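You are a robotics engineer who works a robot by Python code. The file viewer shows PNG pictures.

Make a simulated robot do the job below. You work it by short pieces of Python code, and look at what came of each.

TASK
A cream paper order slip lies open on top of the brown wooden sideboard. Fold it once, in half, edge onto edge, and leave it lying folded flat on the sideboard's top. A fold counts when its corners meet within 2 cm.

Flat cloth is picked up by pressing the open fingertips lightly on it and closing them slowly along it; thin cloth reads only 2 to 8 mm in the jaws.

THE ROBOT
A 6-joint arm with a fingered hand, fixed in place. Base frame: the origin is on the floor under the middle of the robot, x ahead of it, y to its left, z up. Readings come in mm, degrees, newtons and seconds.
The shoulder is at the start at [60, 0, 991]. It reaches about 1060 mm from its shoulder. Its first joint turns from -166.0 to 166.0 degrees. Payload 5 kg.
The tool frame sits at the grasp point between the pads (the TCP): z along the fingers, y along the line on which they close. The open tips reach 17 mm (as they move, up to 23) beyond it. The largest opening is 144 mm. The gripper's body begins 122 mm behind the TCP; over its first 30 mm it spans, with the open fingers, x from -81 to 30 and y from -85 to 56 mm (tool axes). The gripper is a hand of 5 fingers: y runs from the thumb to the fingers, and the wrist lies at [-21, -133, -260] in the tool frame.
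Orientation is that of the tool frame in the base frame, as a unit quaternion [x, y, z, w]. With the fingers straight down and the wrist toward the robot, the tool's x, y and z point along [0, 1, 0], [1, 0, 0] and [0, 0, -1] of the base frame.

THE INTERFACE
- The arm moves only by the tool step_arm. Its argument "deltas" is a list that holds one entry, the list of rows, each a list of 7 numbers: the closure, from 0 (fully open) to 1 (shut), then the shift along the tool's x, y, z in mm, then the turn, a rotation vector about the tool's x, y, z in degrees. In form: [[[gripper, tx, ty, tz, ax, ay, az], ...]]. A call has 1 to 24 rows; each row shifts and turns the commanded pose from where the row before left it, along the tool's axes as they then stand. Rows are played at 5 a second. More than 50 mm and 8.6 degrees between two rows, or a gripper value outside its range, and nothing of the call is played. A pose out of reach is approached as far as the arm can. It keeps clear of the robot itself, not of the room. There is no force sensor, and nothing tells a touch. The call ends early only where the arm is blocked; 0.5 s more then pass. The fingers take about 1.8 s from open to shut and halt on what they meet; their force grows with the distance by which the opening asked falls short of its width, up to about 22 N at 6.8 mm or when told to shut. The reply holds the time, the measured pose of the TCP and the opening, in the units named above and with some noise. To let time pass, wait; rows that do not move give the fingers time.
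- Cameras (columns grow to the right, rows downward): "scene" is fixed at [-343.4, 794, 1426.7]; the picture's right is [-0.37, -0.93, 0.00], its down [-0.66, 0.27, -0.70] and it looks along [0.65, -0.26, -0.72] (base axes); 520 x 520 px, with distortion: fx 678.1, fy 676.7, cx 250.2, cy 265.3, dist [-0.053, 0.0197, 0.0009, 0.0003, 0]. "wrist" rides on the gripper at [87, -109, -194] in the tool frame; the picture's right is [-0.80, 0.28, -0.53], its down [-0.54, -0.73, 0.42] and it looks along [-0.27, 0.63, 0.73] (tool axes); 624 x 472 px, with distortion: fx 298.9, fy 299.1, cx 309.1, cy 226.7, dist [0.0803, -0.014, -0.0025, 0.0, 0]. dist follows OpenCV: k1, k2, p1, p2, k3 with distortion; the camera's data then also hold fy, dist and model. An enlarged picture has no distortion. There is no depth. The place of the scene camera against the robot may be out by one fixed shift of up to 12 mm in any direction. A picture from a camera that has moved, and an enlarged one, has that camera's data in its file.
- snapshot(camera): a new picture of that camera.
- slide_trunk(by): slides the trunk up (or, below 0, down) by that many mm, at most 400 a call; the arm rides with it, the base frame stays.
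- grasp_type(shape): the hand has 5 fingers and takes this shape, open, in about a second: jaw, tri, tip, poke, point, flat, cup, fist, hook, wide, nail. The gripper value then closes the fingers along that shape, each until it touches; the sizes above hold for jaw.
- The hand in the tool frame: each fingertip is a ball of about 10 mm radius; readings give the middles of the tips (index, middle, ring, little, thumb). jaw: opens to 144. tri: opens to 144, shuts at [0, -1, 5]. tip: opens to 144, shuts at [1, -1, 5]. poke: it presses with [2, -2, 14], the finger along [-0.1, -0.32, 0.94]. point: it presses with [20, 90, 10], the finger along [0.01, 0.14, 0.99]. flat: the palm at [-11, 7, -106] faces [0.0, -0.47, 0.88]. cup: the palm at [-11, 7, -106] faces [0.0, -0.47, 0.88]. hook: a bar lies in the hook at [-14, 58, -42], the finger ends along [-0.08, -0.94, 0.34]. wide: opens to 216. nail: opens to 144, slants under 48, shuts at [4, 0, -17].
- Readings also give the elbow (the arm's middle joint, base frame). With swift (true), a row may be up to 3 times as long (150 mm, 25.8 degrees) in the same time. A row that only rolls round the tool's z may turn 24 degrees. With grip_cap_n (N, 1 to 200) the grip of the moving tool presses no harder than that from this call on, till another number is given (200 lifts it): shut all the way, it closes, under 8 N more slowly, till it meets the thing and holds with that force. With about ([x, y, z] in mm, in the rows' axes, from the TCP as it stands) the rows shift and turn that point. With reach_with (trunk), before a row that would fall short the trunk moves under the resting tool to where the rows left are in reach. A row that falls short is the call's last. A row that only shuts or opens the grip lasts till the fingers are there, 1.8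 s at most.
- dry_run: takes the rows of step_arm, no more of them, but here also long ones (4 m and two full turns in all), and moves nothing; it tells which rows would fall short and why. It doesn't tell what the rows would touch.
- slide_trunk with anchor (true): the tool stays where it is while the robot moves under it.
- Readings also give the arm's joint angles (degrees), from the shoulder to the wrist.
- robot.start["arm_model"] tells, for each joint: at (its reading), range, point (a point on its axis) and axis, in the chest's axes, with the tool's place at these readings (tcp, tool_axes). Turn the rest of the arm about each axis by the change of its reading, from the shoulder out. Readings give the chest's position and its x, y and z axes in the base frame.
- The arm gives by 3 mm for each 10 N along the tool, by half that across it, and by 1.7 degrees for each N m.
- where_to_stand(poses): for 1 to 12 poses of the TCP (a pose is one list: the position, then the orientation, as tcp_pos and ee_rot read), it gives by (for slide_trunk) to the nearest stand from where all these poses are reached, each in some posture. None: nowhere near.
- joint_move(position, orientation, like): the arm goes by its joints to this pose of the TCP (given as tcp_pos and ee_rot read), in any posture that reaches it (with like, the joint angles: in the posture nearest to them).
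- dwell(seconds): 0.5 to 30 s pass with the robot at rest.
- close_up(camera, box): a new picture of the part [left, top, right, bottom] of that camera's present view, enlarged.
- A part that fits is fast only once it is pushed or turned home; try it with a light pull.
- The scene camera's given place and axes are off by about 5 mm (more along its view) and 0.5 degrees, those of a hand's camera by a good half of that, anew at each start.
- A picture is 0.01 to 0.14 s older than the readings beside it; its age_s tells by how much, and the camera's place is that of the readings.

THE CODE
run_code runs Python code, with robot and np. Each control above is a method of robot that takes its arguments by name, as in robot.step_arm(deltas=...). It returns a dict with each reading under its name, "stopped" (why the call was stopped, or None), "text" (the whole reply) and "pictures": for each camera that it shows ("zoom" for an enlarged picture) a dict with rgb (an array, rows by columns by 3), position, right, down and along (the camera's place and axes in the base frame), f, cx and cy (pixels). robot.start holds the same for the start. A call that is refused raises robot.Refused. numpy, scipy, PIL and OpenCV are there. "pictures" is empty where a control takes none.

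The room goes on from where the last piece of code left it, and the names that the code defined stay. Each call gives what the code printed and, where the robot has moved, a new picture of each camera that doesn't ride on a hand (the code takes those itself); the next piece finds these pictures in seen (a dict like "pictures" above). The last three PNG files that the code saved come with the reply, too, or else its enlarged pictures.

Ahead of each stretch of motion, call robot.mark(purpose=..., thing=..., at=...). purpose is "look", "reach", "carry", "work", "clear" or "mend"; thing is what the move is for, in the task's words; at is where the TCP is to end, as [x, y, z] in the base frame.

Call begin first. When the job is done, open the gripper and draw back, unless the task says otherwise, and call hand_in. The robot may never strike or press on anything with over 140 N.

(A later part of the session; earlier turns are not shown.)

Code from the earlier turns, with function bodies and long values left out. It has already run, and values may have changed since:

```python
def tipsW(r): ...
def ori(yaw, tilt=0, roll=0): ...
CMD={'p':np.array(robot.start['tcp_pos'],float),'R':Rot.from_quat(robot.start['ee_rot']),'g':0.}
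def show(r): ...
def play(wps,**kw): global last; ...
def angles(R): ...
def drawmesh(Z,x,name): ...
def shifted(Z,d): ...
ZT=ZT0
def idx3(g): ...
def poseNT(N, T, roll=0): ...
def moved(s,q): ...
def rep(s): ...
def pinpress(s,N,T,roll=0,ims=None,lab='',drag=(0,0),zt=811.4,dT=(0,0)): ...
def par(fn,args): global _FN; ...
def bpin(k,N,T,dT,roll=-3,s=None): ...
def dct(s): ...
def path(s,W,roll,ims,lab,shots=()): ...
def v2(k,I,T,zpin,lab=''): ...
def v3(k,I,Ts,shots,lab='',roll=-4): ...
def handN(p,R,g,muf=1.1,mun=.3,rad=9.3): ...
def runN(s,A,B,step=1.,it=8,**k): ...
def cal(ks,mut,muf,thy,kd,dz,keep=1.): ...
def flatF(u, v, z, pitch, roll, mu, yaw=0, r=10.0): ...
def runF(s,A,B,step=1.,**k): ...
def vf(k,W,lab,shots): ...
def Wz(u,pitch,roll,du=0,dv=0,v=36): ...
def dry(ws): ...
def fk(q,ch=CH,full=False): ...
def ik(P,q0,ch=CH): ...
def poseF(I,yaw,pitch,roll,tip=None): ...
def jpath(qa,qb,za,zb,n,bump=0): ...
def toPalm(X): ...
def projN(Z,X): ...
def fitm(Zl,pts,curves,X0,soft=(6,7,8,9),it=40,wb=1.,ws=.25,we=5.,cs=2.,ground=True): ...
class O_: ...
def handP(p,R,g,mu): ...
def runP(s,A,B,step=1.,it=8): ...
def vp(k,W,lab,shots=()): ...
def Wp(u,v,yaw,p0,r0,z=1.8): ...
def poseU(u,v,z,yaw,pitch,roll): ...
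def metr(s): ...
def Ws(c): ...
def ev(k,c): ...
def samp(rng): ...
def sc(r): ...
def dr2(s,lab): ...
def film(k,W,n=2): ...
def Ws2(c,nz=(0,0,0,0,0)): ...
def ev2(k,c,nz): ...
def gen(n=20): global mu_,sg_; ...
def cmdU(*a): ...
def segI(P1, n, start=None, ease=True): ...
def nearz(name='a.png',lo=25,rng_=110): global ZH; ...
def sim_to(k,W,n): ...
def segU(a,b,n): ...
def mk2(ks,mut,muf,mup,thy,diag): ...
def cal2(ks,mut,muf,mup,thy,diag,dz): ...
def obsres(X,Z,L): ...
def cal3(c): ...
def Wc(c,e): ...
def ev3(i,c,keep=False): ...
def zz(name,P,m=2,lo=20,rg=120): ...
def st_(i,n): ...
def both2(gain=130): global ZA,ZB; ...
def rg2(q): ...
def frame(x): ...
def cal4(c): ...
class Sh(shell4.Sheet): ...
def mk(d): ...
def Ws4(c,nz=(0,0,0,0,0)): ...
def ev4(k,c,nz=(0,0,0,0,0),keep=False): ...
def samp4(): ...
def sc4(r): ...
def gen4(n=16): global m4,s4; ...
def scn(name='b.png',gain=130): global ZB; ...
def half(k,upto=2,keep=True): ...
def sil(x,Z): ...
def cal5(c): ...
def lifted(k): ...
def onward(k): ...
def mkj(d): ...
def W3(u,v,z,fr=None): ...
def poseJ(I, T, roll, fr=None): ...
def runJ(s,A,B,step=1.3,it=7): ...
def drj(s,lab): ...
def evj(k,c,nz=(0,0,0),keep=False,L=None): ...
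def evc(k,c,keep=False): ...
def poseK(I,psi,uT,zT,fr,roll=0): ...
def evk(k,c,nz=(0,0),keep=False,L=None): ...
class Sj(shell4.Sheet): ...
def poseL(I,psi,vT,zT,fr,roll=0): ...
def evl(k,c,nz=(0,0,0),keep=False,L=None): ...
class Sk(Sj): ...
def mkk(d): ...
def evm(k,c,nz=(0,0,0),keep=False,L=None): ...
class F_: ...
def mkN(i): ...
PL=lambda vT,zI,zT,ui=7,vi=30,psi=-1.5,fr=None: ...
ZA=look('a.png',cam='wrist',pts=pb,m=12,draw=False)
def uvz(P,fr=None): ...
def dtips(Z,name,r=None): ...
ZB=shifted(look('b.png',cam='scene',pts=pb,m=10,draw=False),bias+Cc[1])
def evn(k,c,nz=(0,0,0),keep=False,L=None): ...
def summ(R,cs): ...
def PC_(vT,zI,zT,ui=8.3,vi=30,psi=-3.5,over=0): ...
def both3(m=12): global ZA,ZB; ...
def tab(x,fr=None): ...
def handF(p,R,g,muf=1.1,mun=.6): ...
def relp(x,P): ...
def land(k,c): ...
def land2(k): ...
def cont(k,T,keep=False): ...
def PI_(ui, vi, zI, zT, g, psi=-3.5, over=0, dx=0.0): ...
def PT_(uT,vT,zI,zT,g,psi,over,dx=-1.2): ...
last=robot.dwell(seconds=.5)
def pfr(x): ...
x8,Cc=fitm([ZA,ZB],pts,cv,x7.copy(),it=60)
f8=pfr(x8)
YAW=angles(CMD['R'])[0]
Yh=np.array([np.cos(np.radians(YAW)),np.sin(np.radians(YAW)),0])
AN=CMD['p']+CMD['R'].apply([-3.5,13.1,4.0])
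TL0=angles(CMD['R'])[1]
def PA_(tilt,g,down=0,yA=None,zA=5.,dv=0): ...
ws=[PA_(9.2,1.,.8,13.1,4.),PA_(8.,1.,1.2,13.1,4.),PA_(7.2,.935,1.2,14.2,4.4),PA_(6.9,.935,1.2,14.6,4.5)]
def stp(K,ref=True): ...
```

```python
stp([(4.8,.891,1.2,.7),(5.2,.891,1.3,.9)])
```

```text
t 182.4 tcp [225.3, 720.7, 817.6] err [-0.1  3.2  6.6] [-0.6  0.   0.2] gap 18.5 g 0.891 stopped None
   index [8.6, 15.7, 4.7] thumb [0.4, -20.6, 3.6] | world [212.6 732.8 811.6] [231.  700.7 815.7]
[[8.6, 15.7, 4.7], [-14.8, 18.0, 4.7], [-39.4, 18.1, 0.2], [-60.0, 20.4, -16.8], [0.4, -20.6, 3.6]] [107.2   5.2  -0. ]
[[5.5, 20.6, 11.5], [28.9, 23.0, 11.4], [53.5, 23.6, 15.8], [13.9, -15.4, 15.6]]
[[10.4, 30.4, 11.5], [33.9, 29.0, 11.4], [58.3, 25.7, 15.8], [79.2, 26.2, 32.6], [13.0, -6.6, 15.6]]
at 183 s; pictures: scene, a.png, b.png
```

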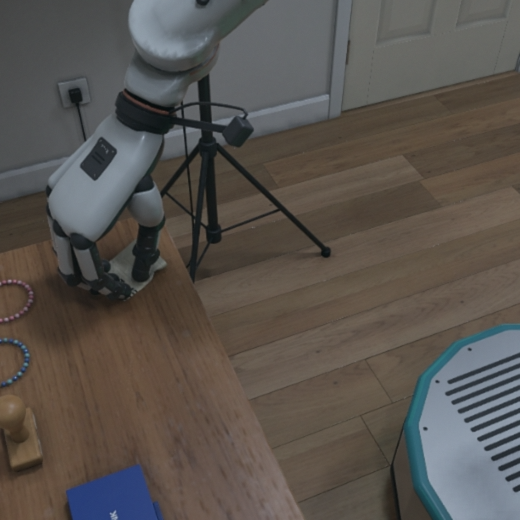

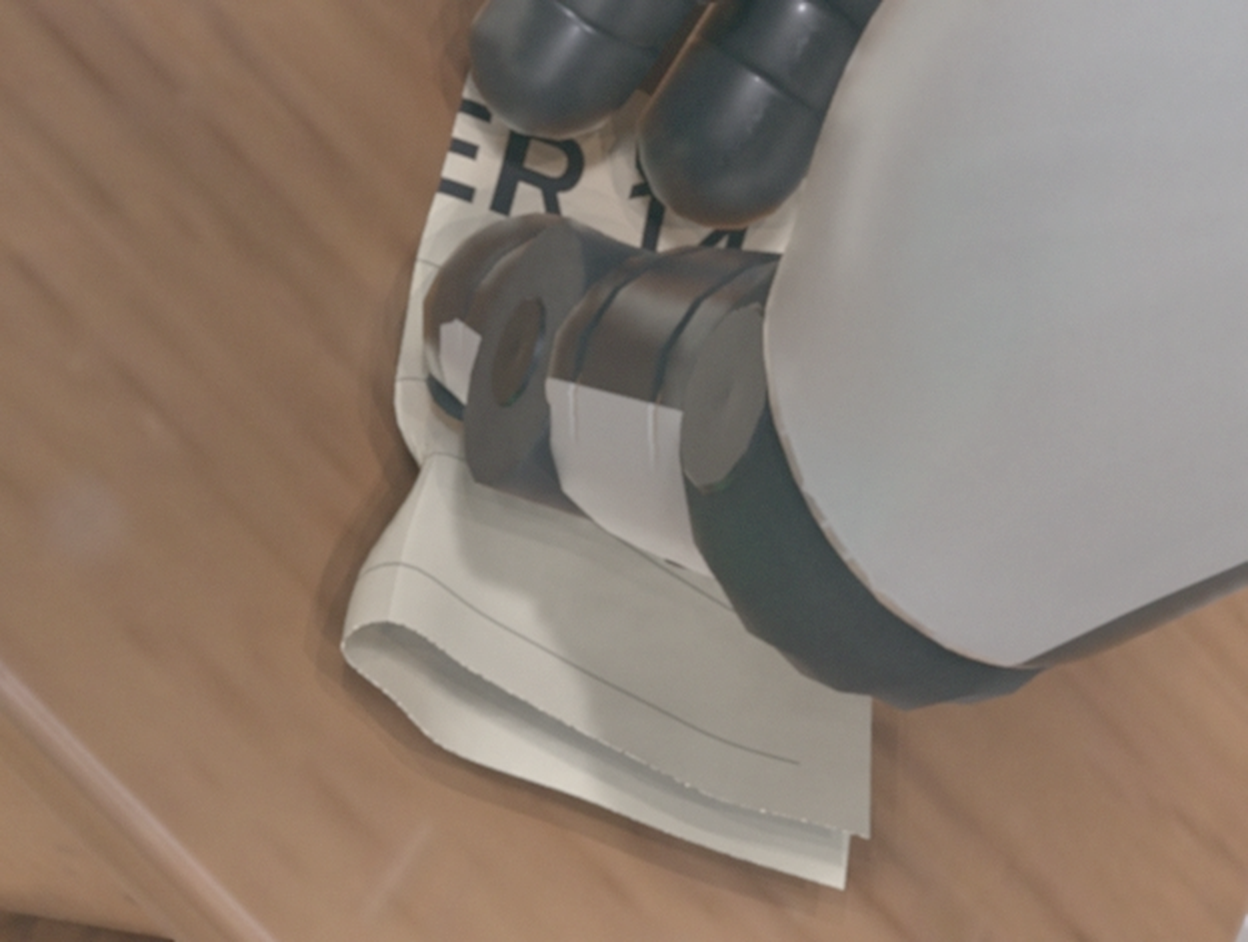

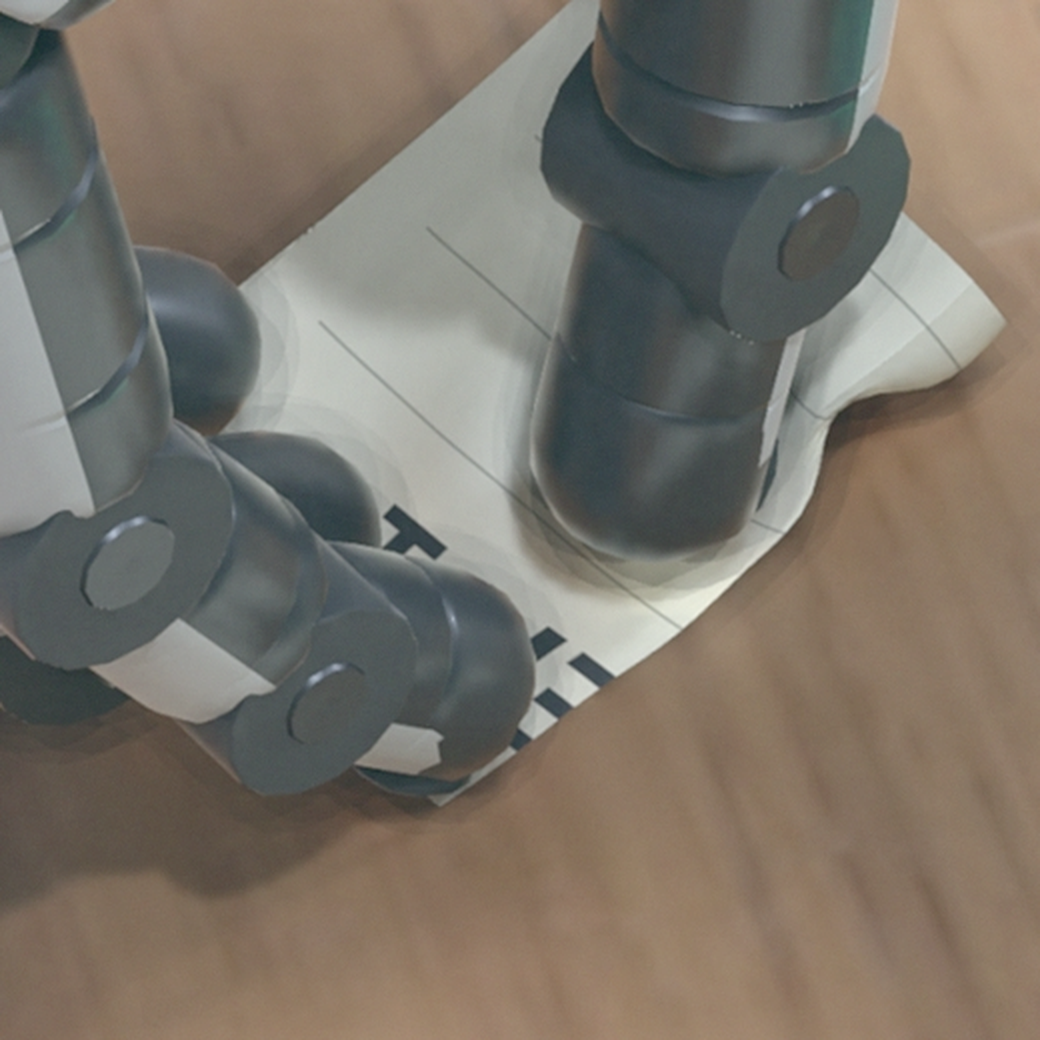

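```python
last=robot.dwell(seconds=.5);show(last);print(last['fingertips']);both3(4);print(uvz(tipsW(last),f8).tolist());dtips(ZA,'a.png');dtips(shifted(ZB,Cc[1]),'b.png')
```

```text
t 183.2 tcp [223.6, 721.3, 816.7] err [-1.8  3.8  5.7] [-0.7  0.1  0.3] gap 17.5 g 0.891 stopped None
   index [8.1, 13.9, 3.9] thumb [0.2, -15.5, 2.5] | world [211.9 731.9 811.7] [228.  706.3 815.4]
[[8.1, 13.9, 3.9], [-15.2, 16.8, 4.2], [-38.9, 13.7, 0.6], [-60.3, 17.2, -17.8], [0.2, -15.5, 2.5]]
[[4.6, 20.0, 11.6], [27.8, 22.9, 11.1], [51.6, 20.2, 14.9], [12.6, -9.2, 15.3]]
[[9.4, 29.9, 11.6], [32.9, 29.1, 11.1], [55.8, 22.6, 14.9], [77.8, 24.2, 32.9], [12.7, -0.2, 15.3]]
at 183 s; pictures: scene, a.png, b.png
```

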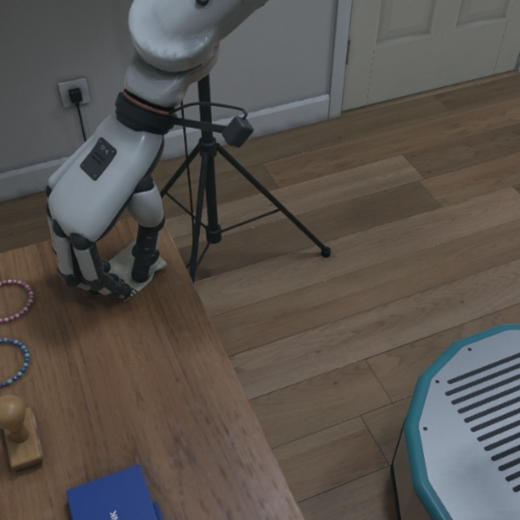

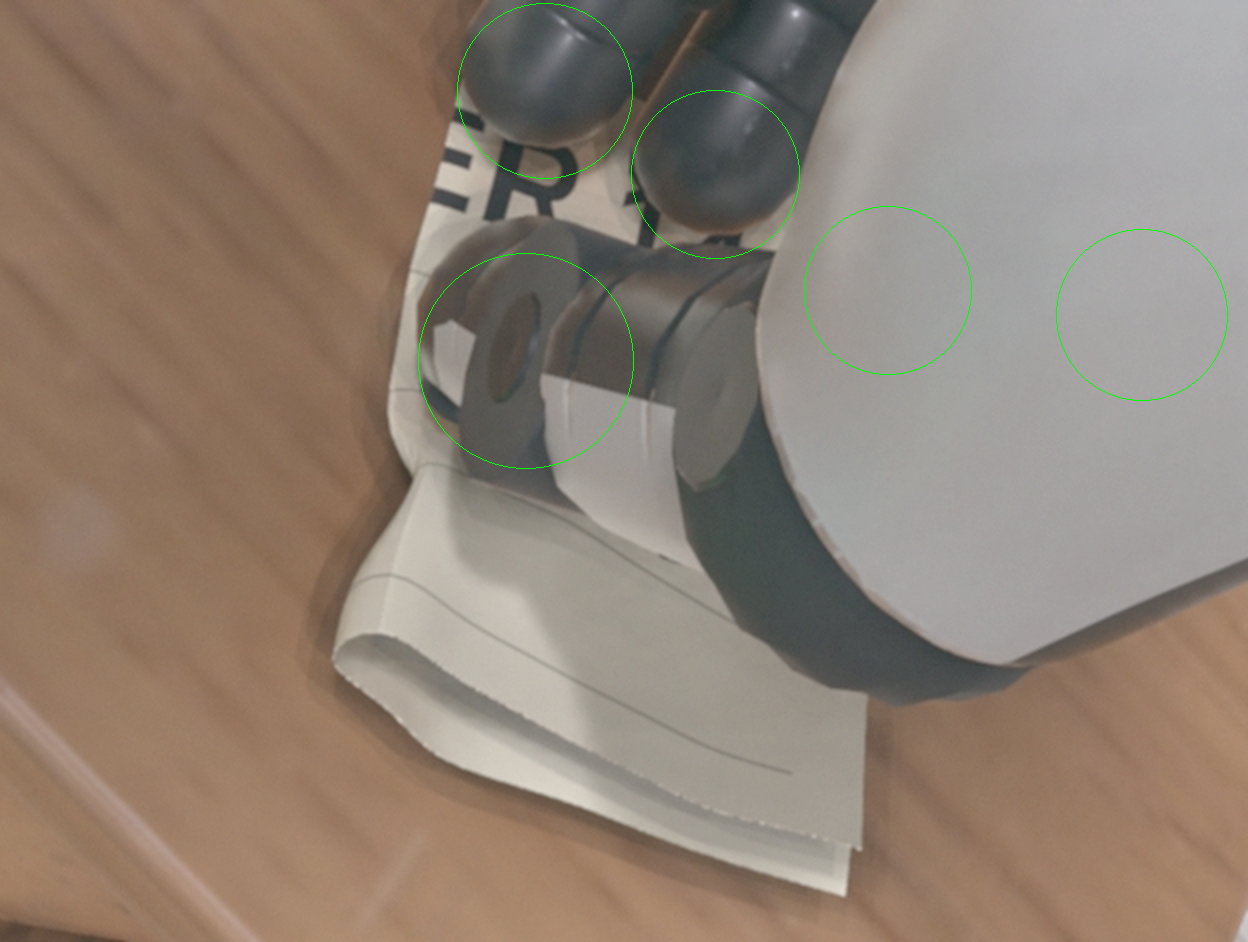

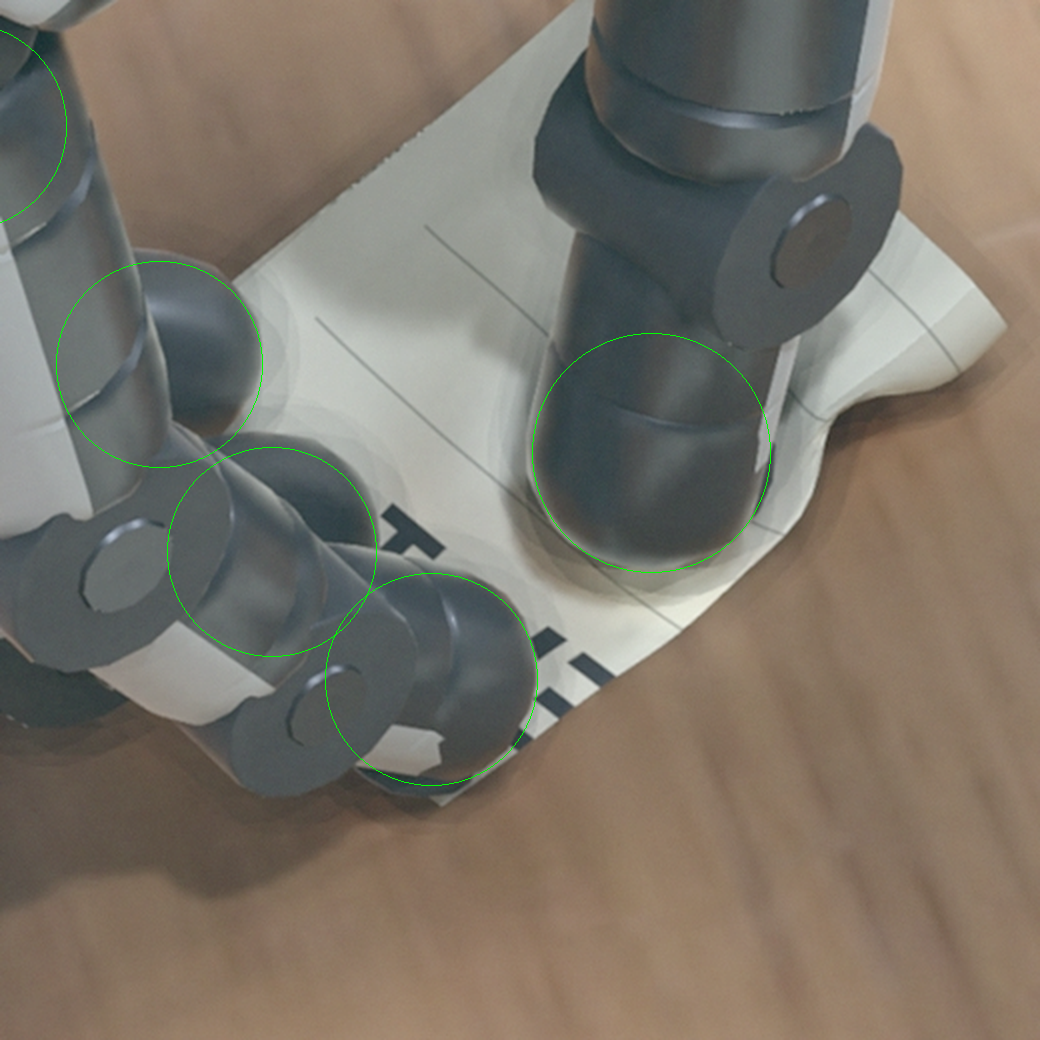

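```python
stp([(4.5,.845,1.3,.7),(4.45,.845,1.3,.7)]);dtips(ZA,'a.png')
```

```text
t 184.1 tcp [225.3, 718.0, 818.3] err [-1.2  4.1  7.2] [-0.6 -0.  -0. ] gap 20.4 g 0.845 stopped None
   index [7.7, 16.8, 5.7] thumb [0.4, -19.1, 4.1] | world [213.1 731.4 811.5] [230.7 699.4 815.5]
[[7.7, 16.8, 5.7], [-15.1, 19.8, 5.3], [-38.8, 21.4, 0.0], [-60.6, 24.7, -17.2], [0.4, -19.1, 4.1]] [107.2   4.4  -0. ]
[[5.5, 19.1, 11.4], [28.3, 22.4, 11.6], [52.0, 24.5, 16.8], [13.2, -16.5, 15.4]]
[[10.2, 28.9, 11.4], [33.2, 28.4, 11.6], [57.0, 26.8, 16.8], [79.2, 28.0, 33.7], [12.1, -7.5, 15.4]]
at 184 s; pictures: scene, b.png, a.png
```

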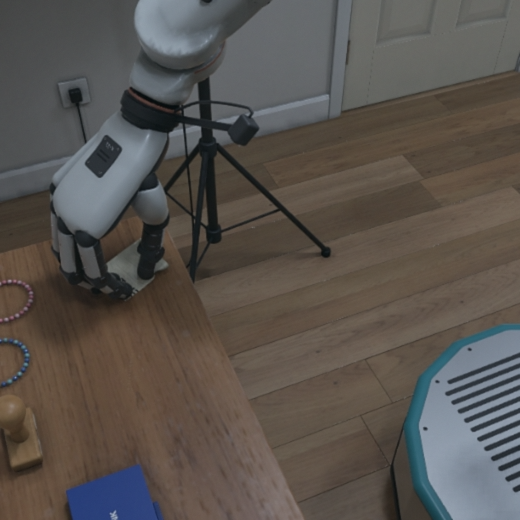

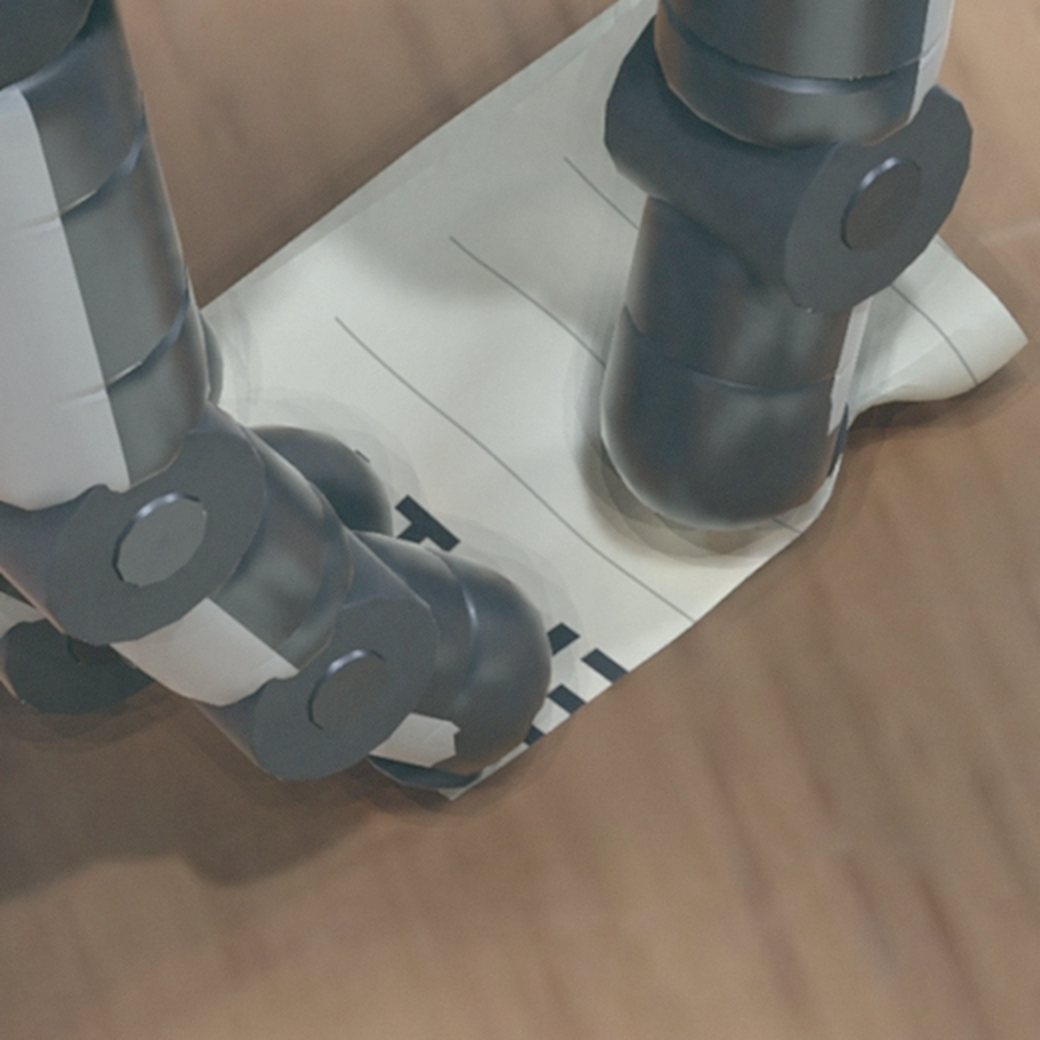

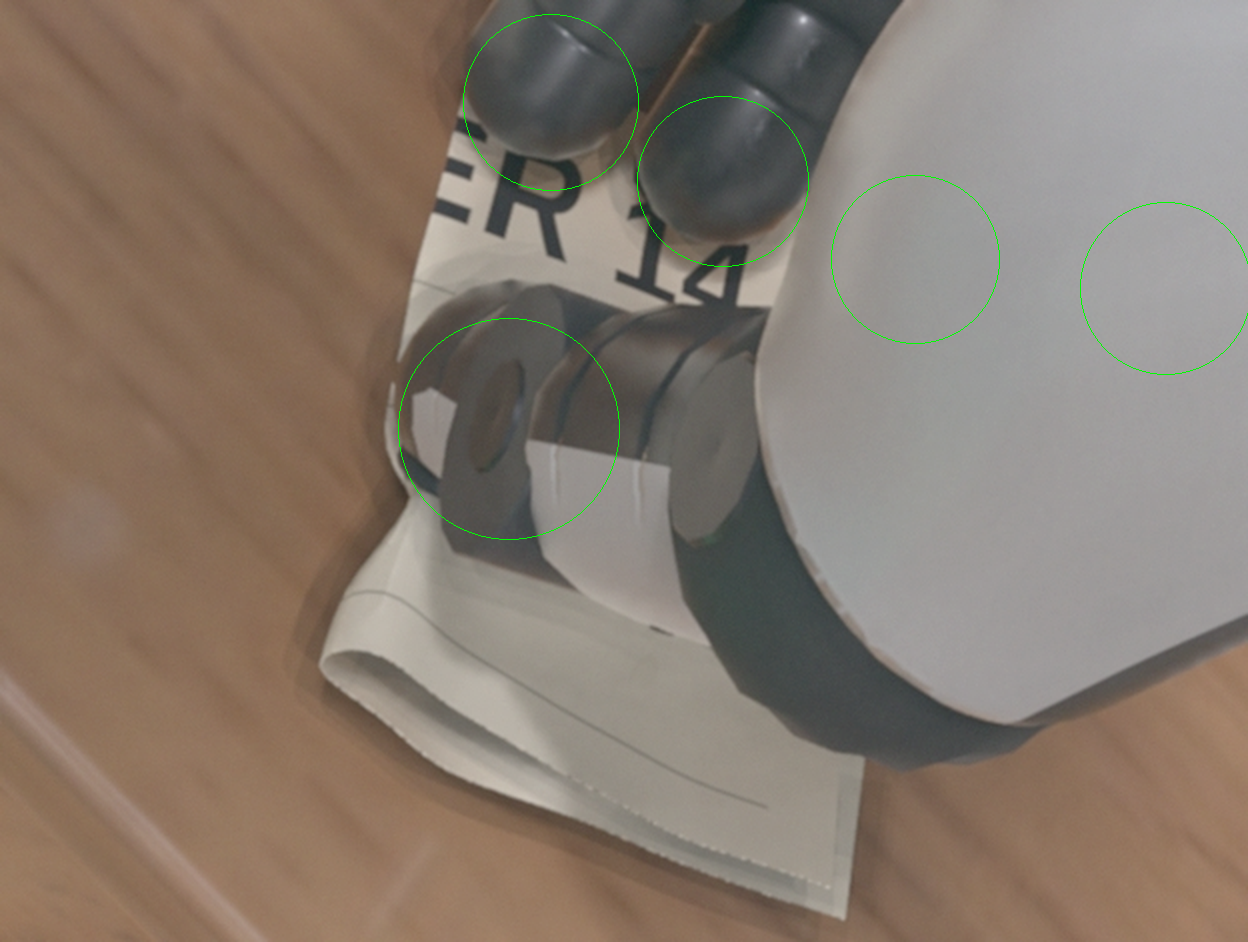

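```python
stp([(4.15,.815,1.3,1.),(3.85,.785,1.3,1.3),(3.75,.775,1.3,1.3)][:2]);dtips(ZA,'a.png')
```

```text
t 185.0 tcp [227.5, 714.3, 817.7] err [-0.2  4.1  6.6] [-0.3  0.1  0.1] gap 36.3 g 0.785 stopped None
   index [8.3, 24.9, 5.3] thumb [-0.1, -29.5, 4.3] | world [212.3 735.3 810.9] [236.4 685.9 815.3]
[[8.3, 24.9, 5.3], [-16.0, 26.9, 5.3], [-38.8, 25.8, 0.3], [-59.7, 29.3, -17.1], [-0.1, -29.5, 4.3]] [107.2   3.8  -0. ]
[[5.9, 23.1, 10.8], [30.2, 25.3, 10.6], [53.0, 24.7, 15.6], [14.8, -31.1, 15.2]]
[[11.3, 32.7, 10.8], [35.6, 31.0, 10.6], [58.0, 26.8, 15.6], [79.4, 28.1, 32.8], [11.3, -22.1, 15.2]]
at 186 s; pictures: scene, b.png, a.png
```

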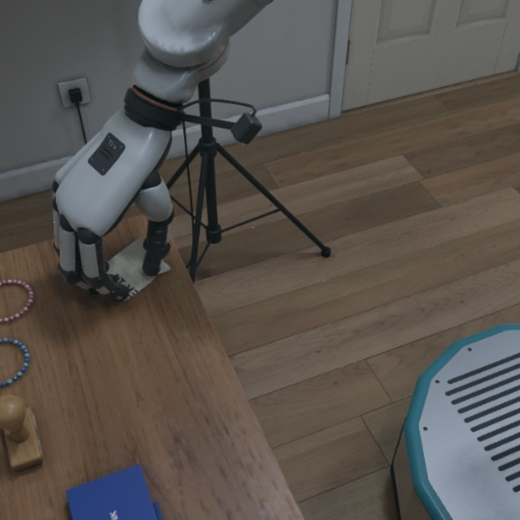

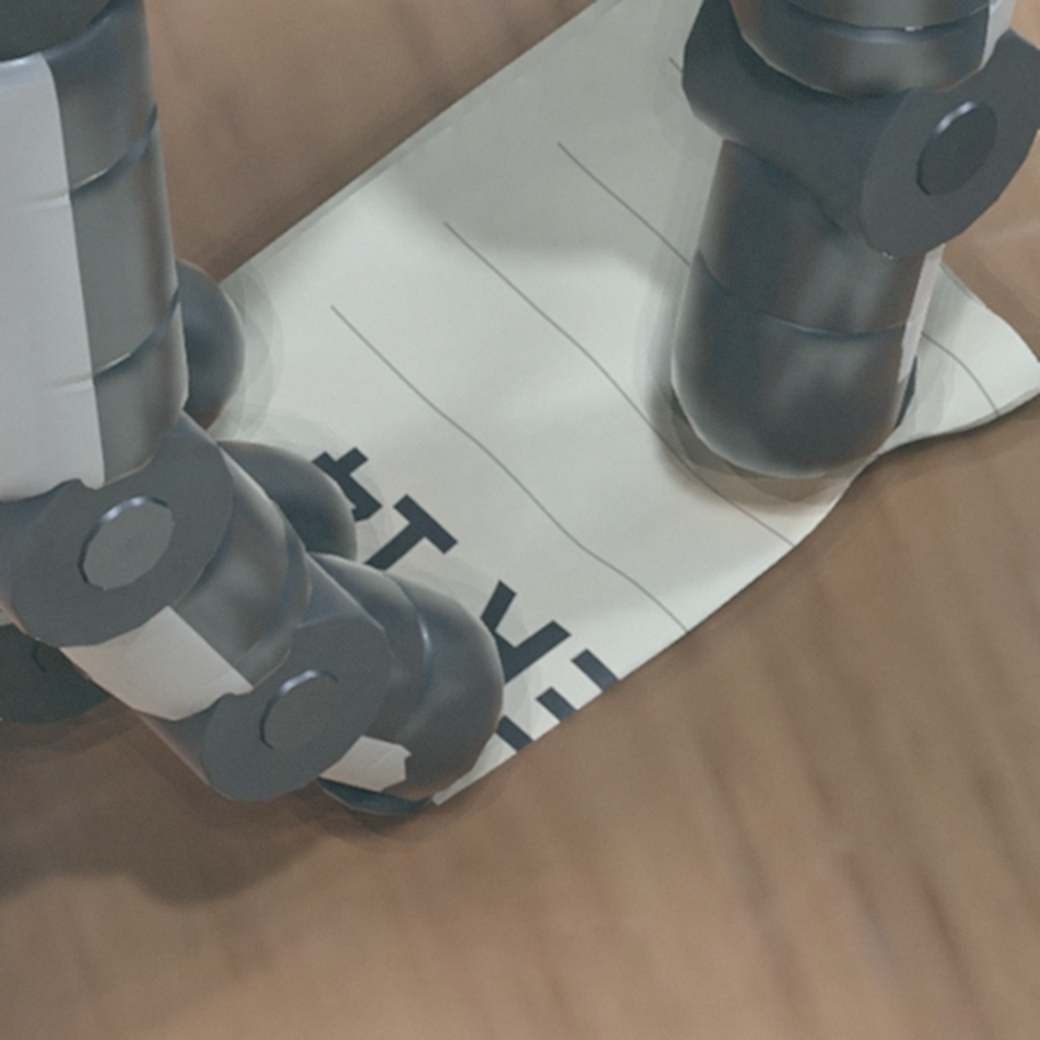

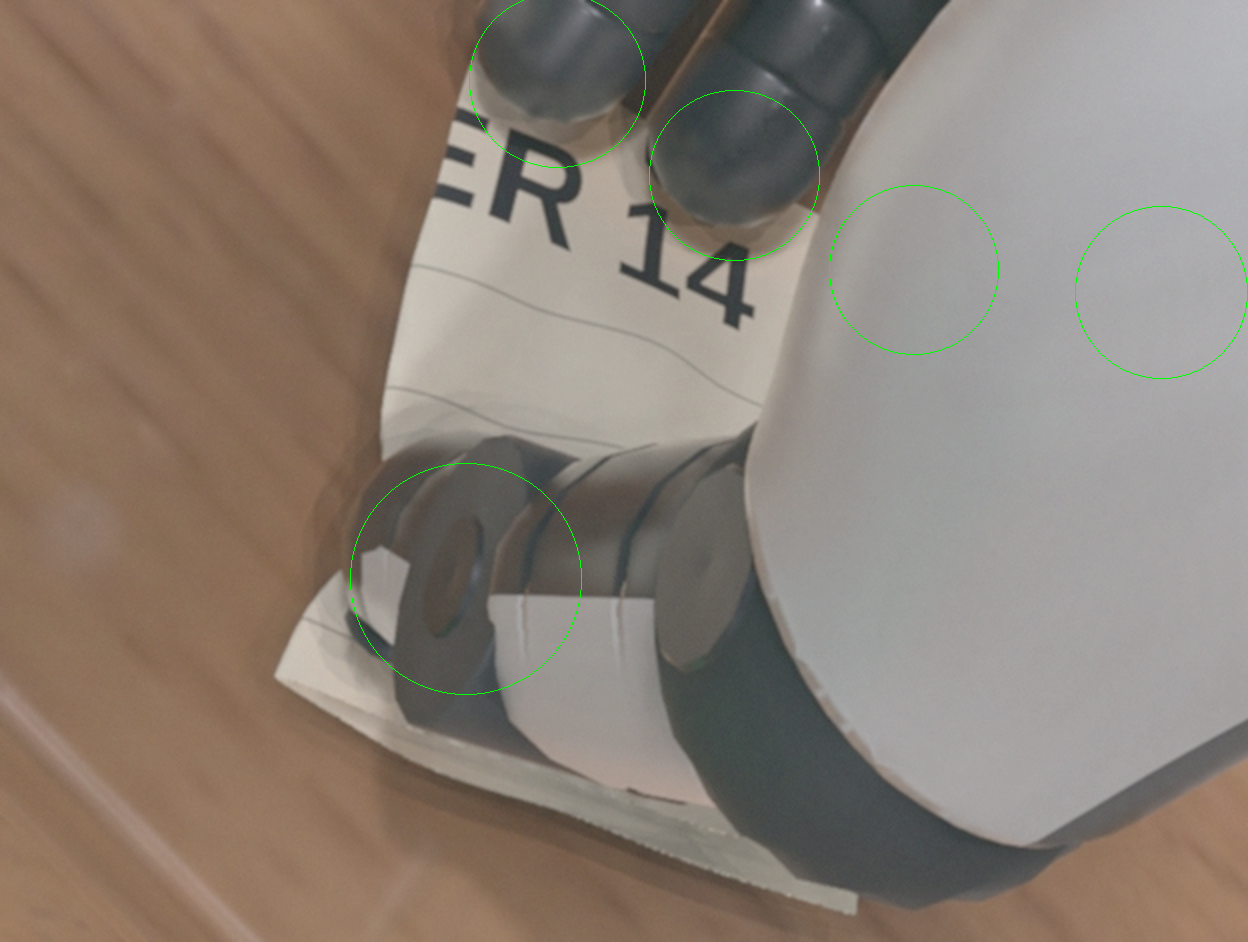

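```python
last=robot.dwell(seconds=.5);show(last);print(last['fingertips'])
pb=np.array([W3(u,v,z,f8) for u,v,z in((0,-44,0),(0,38,0),(64,-44,0),(64,38,0),(0,-40,15),(64,-40,20))])
both3(3);print(uvz(tipsW(last),f8).tolist())
Zc=zz('c.png',[W3(u,v,z,f8) for u,v,z in((-4,-44,0),(-4,-2,0),(25,-44,10),(25,-5,10))],m=2,lo=20,rg=130)
```

```text
t 186.0 tcp [226.8, 716.3, 817.3] err [-0.9  6.1  6.2] [-0.6  0.1  0.2] gap 30.5 g 0.785 stopped None
   index [7.9, 24.9, 5.0] thumb [1.1, -23.2, 3.9] | world [212.  737.5 810.9] [232.6 693.6 814.7]
[[7.9, 24.9, 5.0], [-15.1, 24.8, 4.3], [-38.6, 20.6, 0.1], [-60.4, 23.0, -17.5], [1.1, -23.2, 3.9]]
[[6.3, 25.3, 10.8], [29.3, 25.4, 11.5], [52.8, 21.5, 15.9], [13.4, -22.6, 14.6]]
[[12.0, 34.8, 10.8], [34.7, 31.2, 11.5], [57.3, 23.7, 15.9], [79.4, 23.7, 33.2], [11.3, -13.6, 14.6]]
at 186 s; pictures: scene, a.png, b.png, c.png
```

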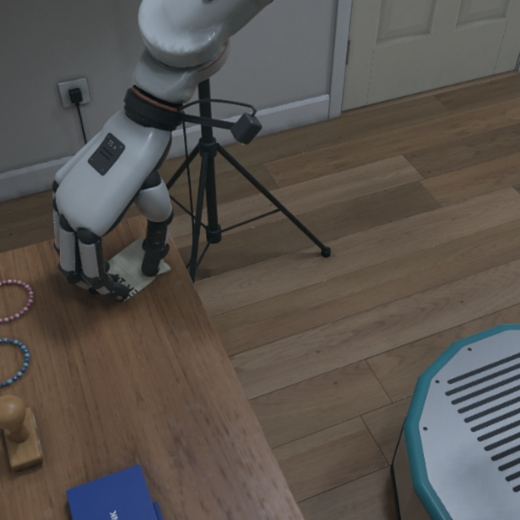

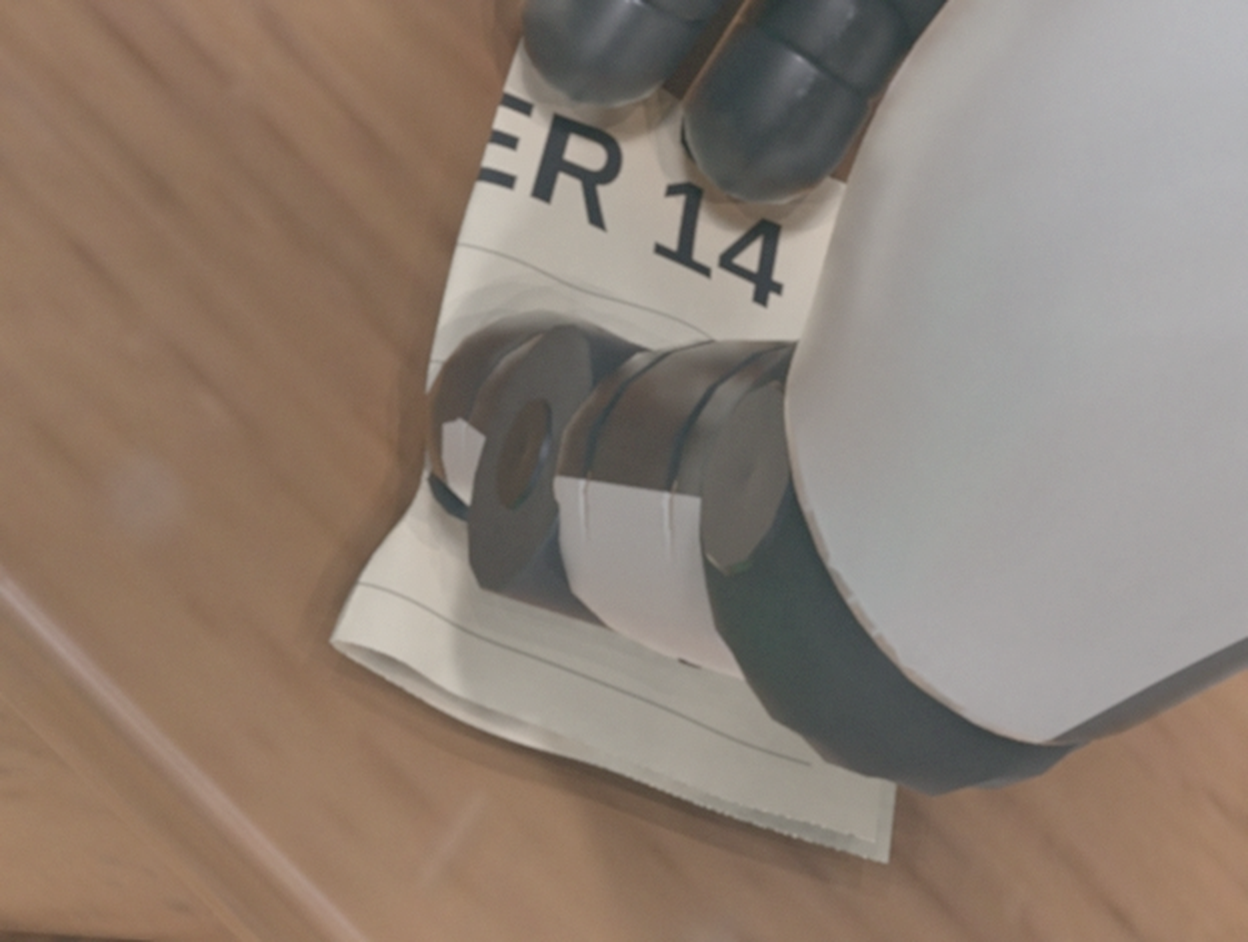

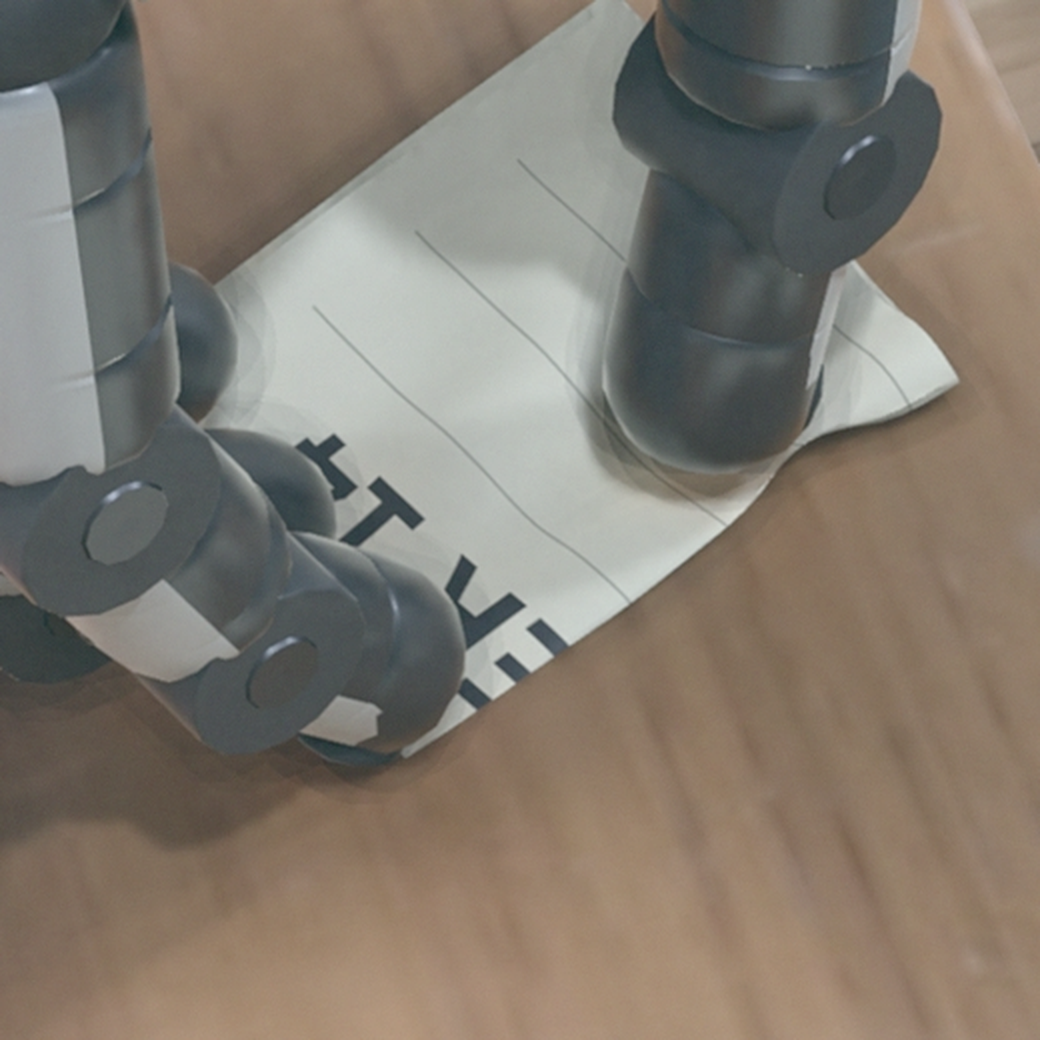

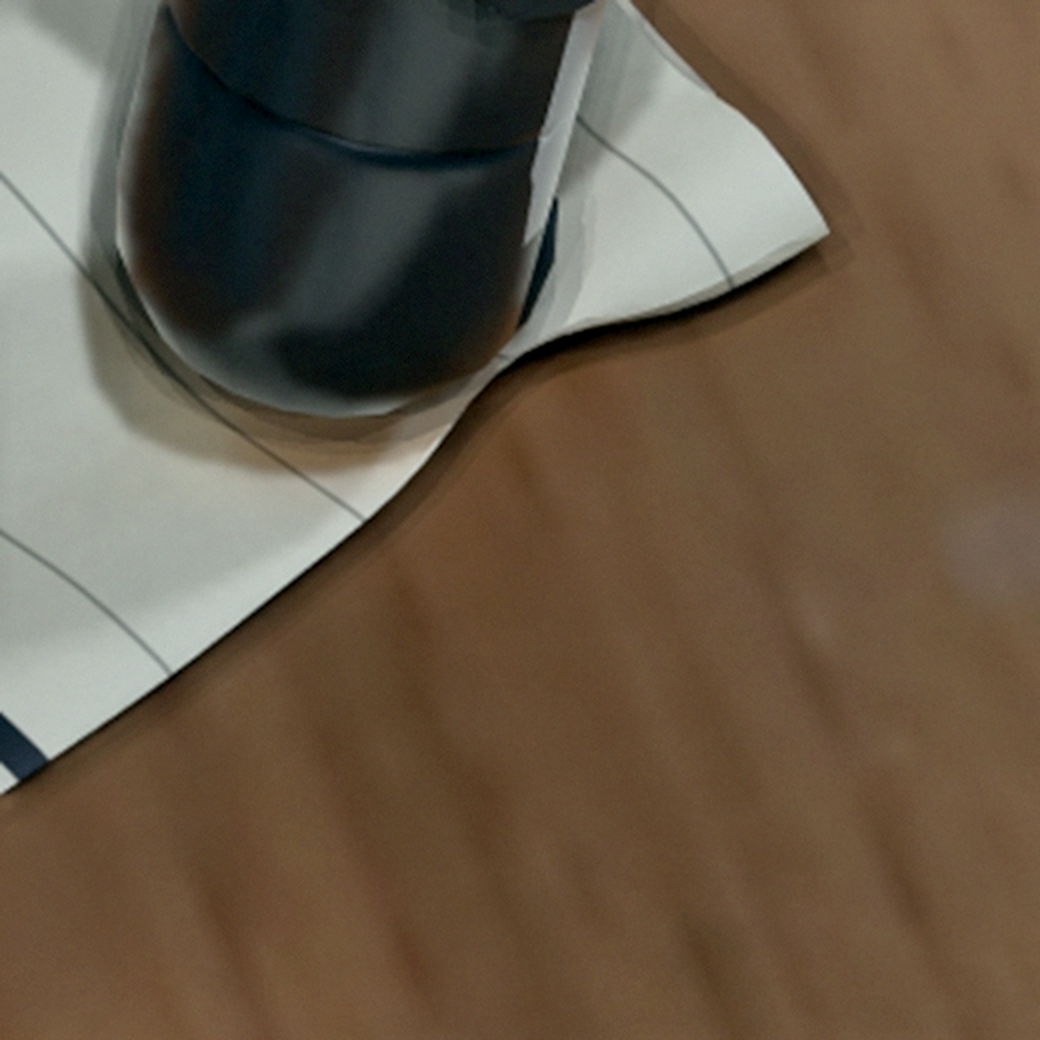

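```python
pts=[(0,(889,863),(-63.5,-38.1)),(0,(876,843),(63.5,-38.1)),(0,(810,765),(56,-32)),(1,(405,757),(0,38.1)),(1,(313,306),(56,9.1)),(1,(416,231),(56,-4.6)),(1,(518,159),(56,-18.3)),(0,(331,640),(0,-38.1)),(1,(959,381),(0,-38.1))]
cv=[(0,('v',-38.1,2,63.5),[(365,647),(400,663),(460,697),(540,730),(640,765),(740,800),(820,825)]),(0,('v',-38.1,-63.5,-2),[(380,675),(450,717),(520,744),(620,775),(740,820),(820,846)]),
(0,('v',-32,0,56),[(358,584),(400,597),(470,635),(560,668),(640,700),(740,745)]),(0,('v',9.1,0,56),[(460,245),(510,258),(570,285),(660,314),(708,338)]),
(0,('s',-63.5,-38.1,38.1),[(894,790)]),(0,('s',63.5,-38.1,38.1),[(880,790)]),(0,('v',38.1,0,63.5),[(668,90),(680,97),(835,178),(846,183)]),
(1,('v',9.1,0,56),[(390,385),(450,437),(535,522),(585,562),(630,603)]),(1,('v',-4.6,0,56),[(480,292),(550,357),(640,457),(727,525)]),(1,('v',-18.3,4,56),[(570,210),(623,260),(800,444)]),(1,('v',-32,0,56),[(835,326),(880,360),(910,405)]),
(1,('v',-38.1,0,63.5),[(858,265),(890,298),(925,330)]),(1,('s',-63.5,-38.1,38.1),[(220,283),(400,148),(590,3)]),
(1,('s',0,0,38.1),[(480,710),(570,648),(632,605)])]
X0=x8.reshape(17,11,3).copy()
for j in range(4):
    X0[:,j]=X0[:,4]-(4-j)*7.0*f8[1]
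X0[9:,:,2]=ZT+4;X0[:8,:,2]=ZT+1;X0[8,:,2]=ZT+3
x9,Cc=fitm([ZA,ZB],pts,cv,X0.reshape(-1,3),it=80)
drawmesh(shifted(ZA,Cc[0]),x9,'a.png');drawmesh(shifted(ZB,Cc[1]),x9,'b.png');dtips(shifted(ZB,Cc[1]),'b.png');dtips(ZA,'a.png')
f9=pfr(x9);tab(x9,f9);print(np.degrees(np.arctan2(f9[1][1],f9[1][0])),uvz(tipsW(last),f9).tolist())
```

```text
rms obs 0.42 edge 0.33 cam [[1.0, -1.3, 0.3], [-0.9, 1.3, -1.1]]
u
[[59. 60. 61. 61. 62. 62. 62. 63. 63. 63. 64.]
 [23. 23. 23. 24. 24. 24. 24. 24. 24. 24. 24.]
 [15. 15. 16. 16. 17. 16. 16. 16. 16. 16. 16.]
 [ 8.  9.  9.  9.  9.  9.  8.  8.  8.  8.  8.]
 [ 2.  2.  2.  2.  1.  2.  1.  0.  0.  1.  1.]
 [ 7.  8.  8.  8.  9.  9.  8.  8.  8.  8.  8.]
 [14. 14. 14. 16. 17. 17. 16. 16. 16. 16. 16.]
 [21. 22. 22. 23. 24. 24. 24. 24. 23. 23. 24.]
 [60. 60. 61. 61. 61. 62. 62. 62. 63. 63. 63.]]
v
[[-37. -29. -22. -14.  -7.   0.   8.  15.  23.  30.  38.]
 [-35. -28. -20. -13.  -5.   1.   8.  15.  23.  30.  38.]
 [-34. -26. -19. -11.  -4.   3.   8.  15.  23.  31.  38.]
 [-34. -27. -19. -12.  -4.   3.   8.  15.  23.  31.  38.]
 [-35. -27. -19. -12.  -4.   3.   9.  16.  23.  30.  38.]
 [-35. -27. -20. -12.  -5.   3.   9.  16.  24.  31.  39.]
 [-35. -28. -22. -14.  -7.   1.   8.  15.  23.  31.  38.]]
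z
[[23. 21. 19. 17. 16. 14. 13. 11. 10.  8.  7.]
 [14. 11. 11.  9.  8.  6.  6.  5.  4.  3.  3.]
 [ 7.  9. 11. 12.  9.  5.  4.  3.  3.  2.  2.]
 [ 5.  7.  8. 10. 11.  8.  3.  3.  3.  2.  2.]
 [ 1.  3.  4.  6.  8. 11.  5.  3.  3.  3.  3.]
 [ 6.  7.  7.  8.  9. 12.  6.  5.  4.  5.  5.]
 [12. 12. 12. 12. 11. 11.  6.  8.  6.  3.  2.]
 [ 8.  8.  7.  8.  9.  8.  5.  7.  8.  6.  5.]
 [11. 11.  7.  6.  6.  6.  8.  7.  9.  8.  5.]
 [15. 13.  9. 12. 10.  9.  9.  8.  8.  8.  6.]
 [20. 17. 13. 15. 13. 12. 10.  9.  7.  6.  5.]]
corners 3.2 1.6
111.54496371098816 [[10.7, 36.9, 10.8], [33.7, 35.0, 11.5], [56.8, 29.2, 15.9], [78.8, 30.9, 33.2], [13.7, -11.5, 14.6]]
at 186 s; pictures: b.png, a.png
```

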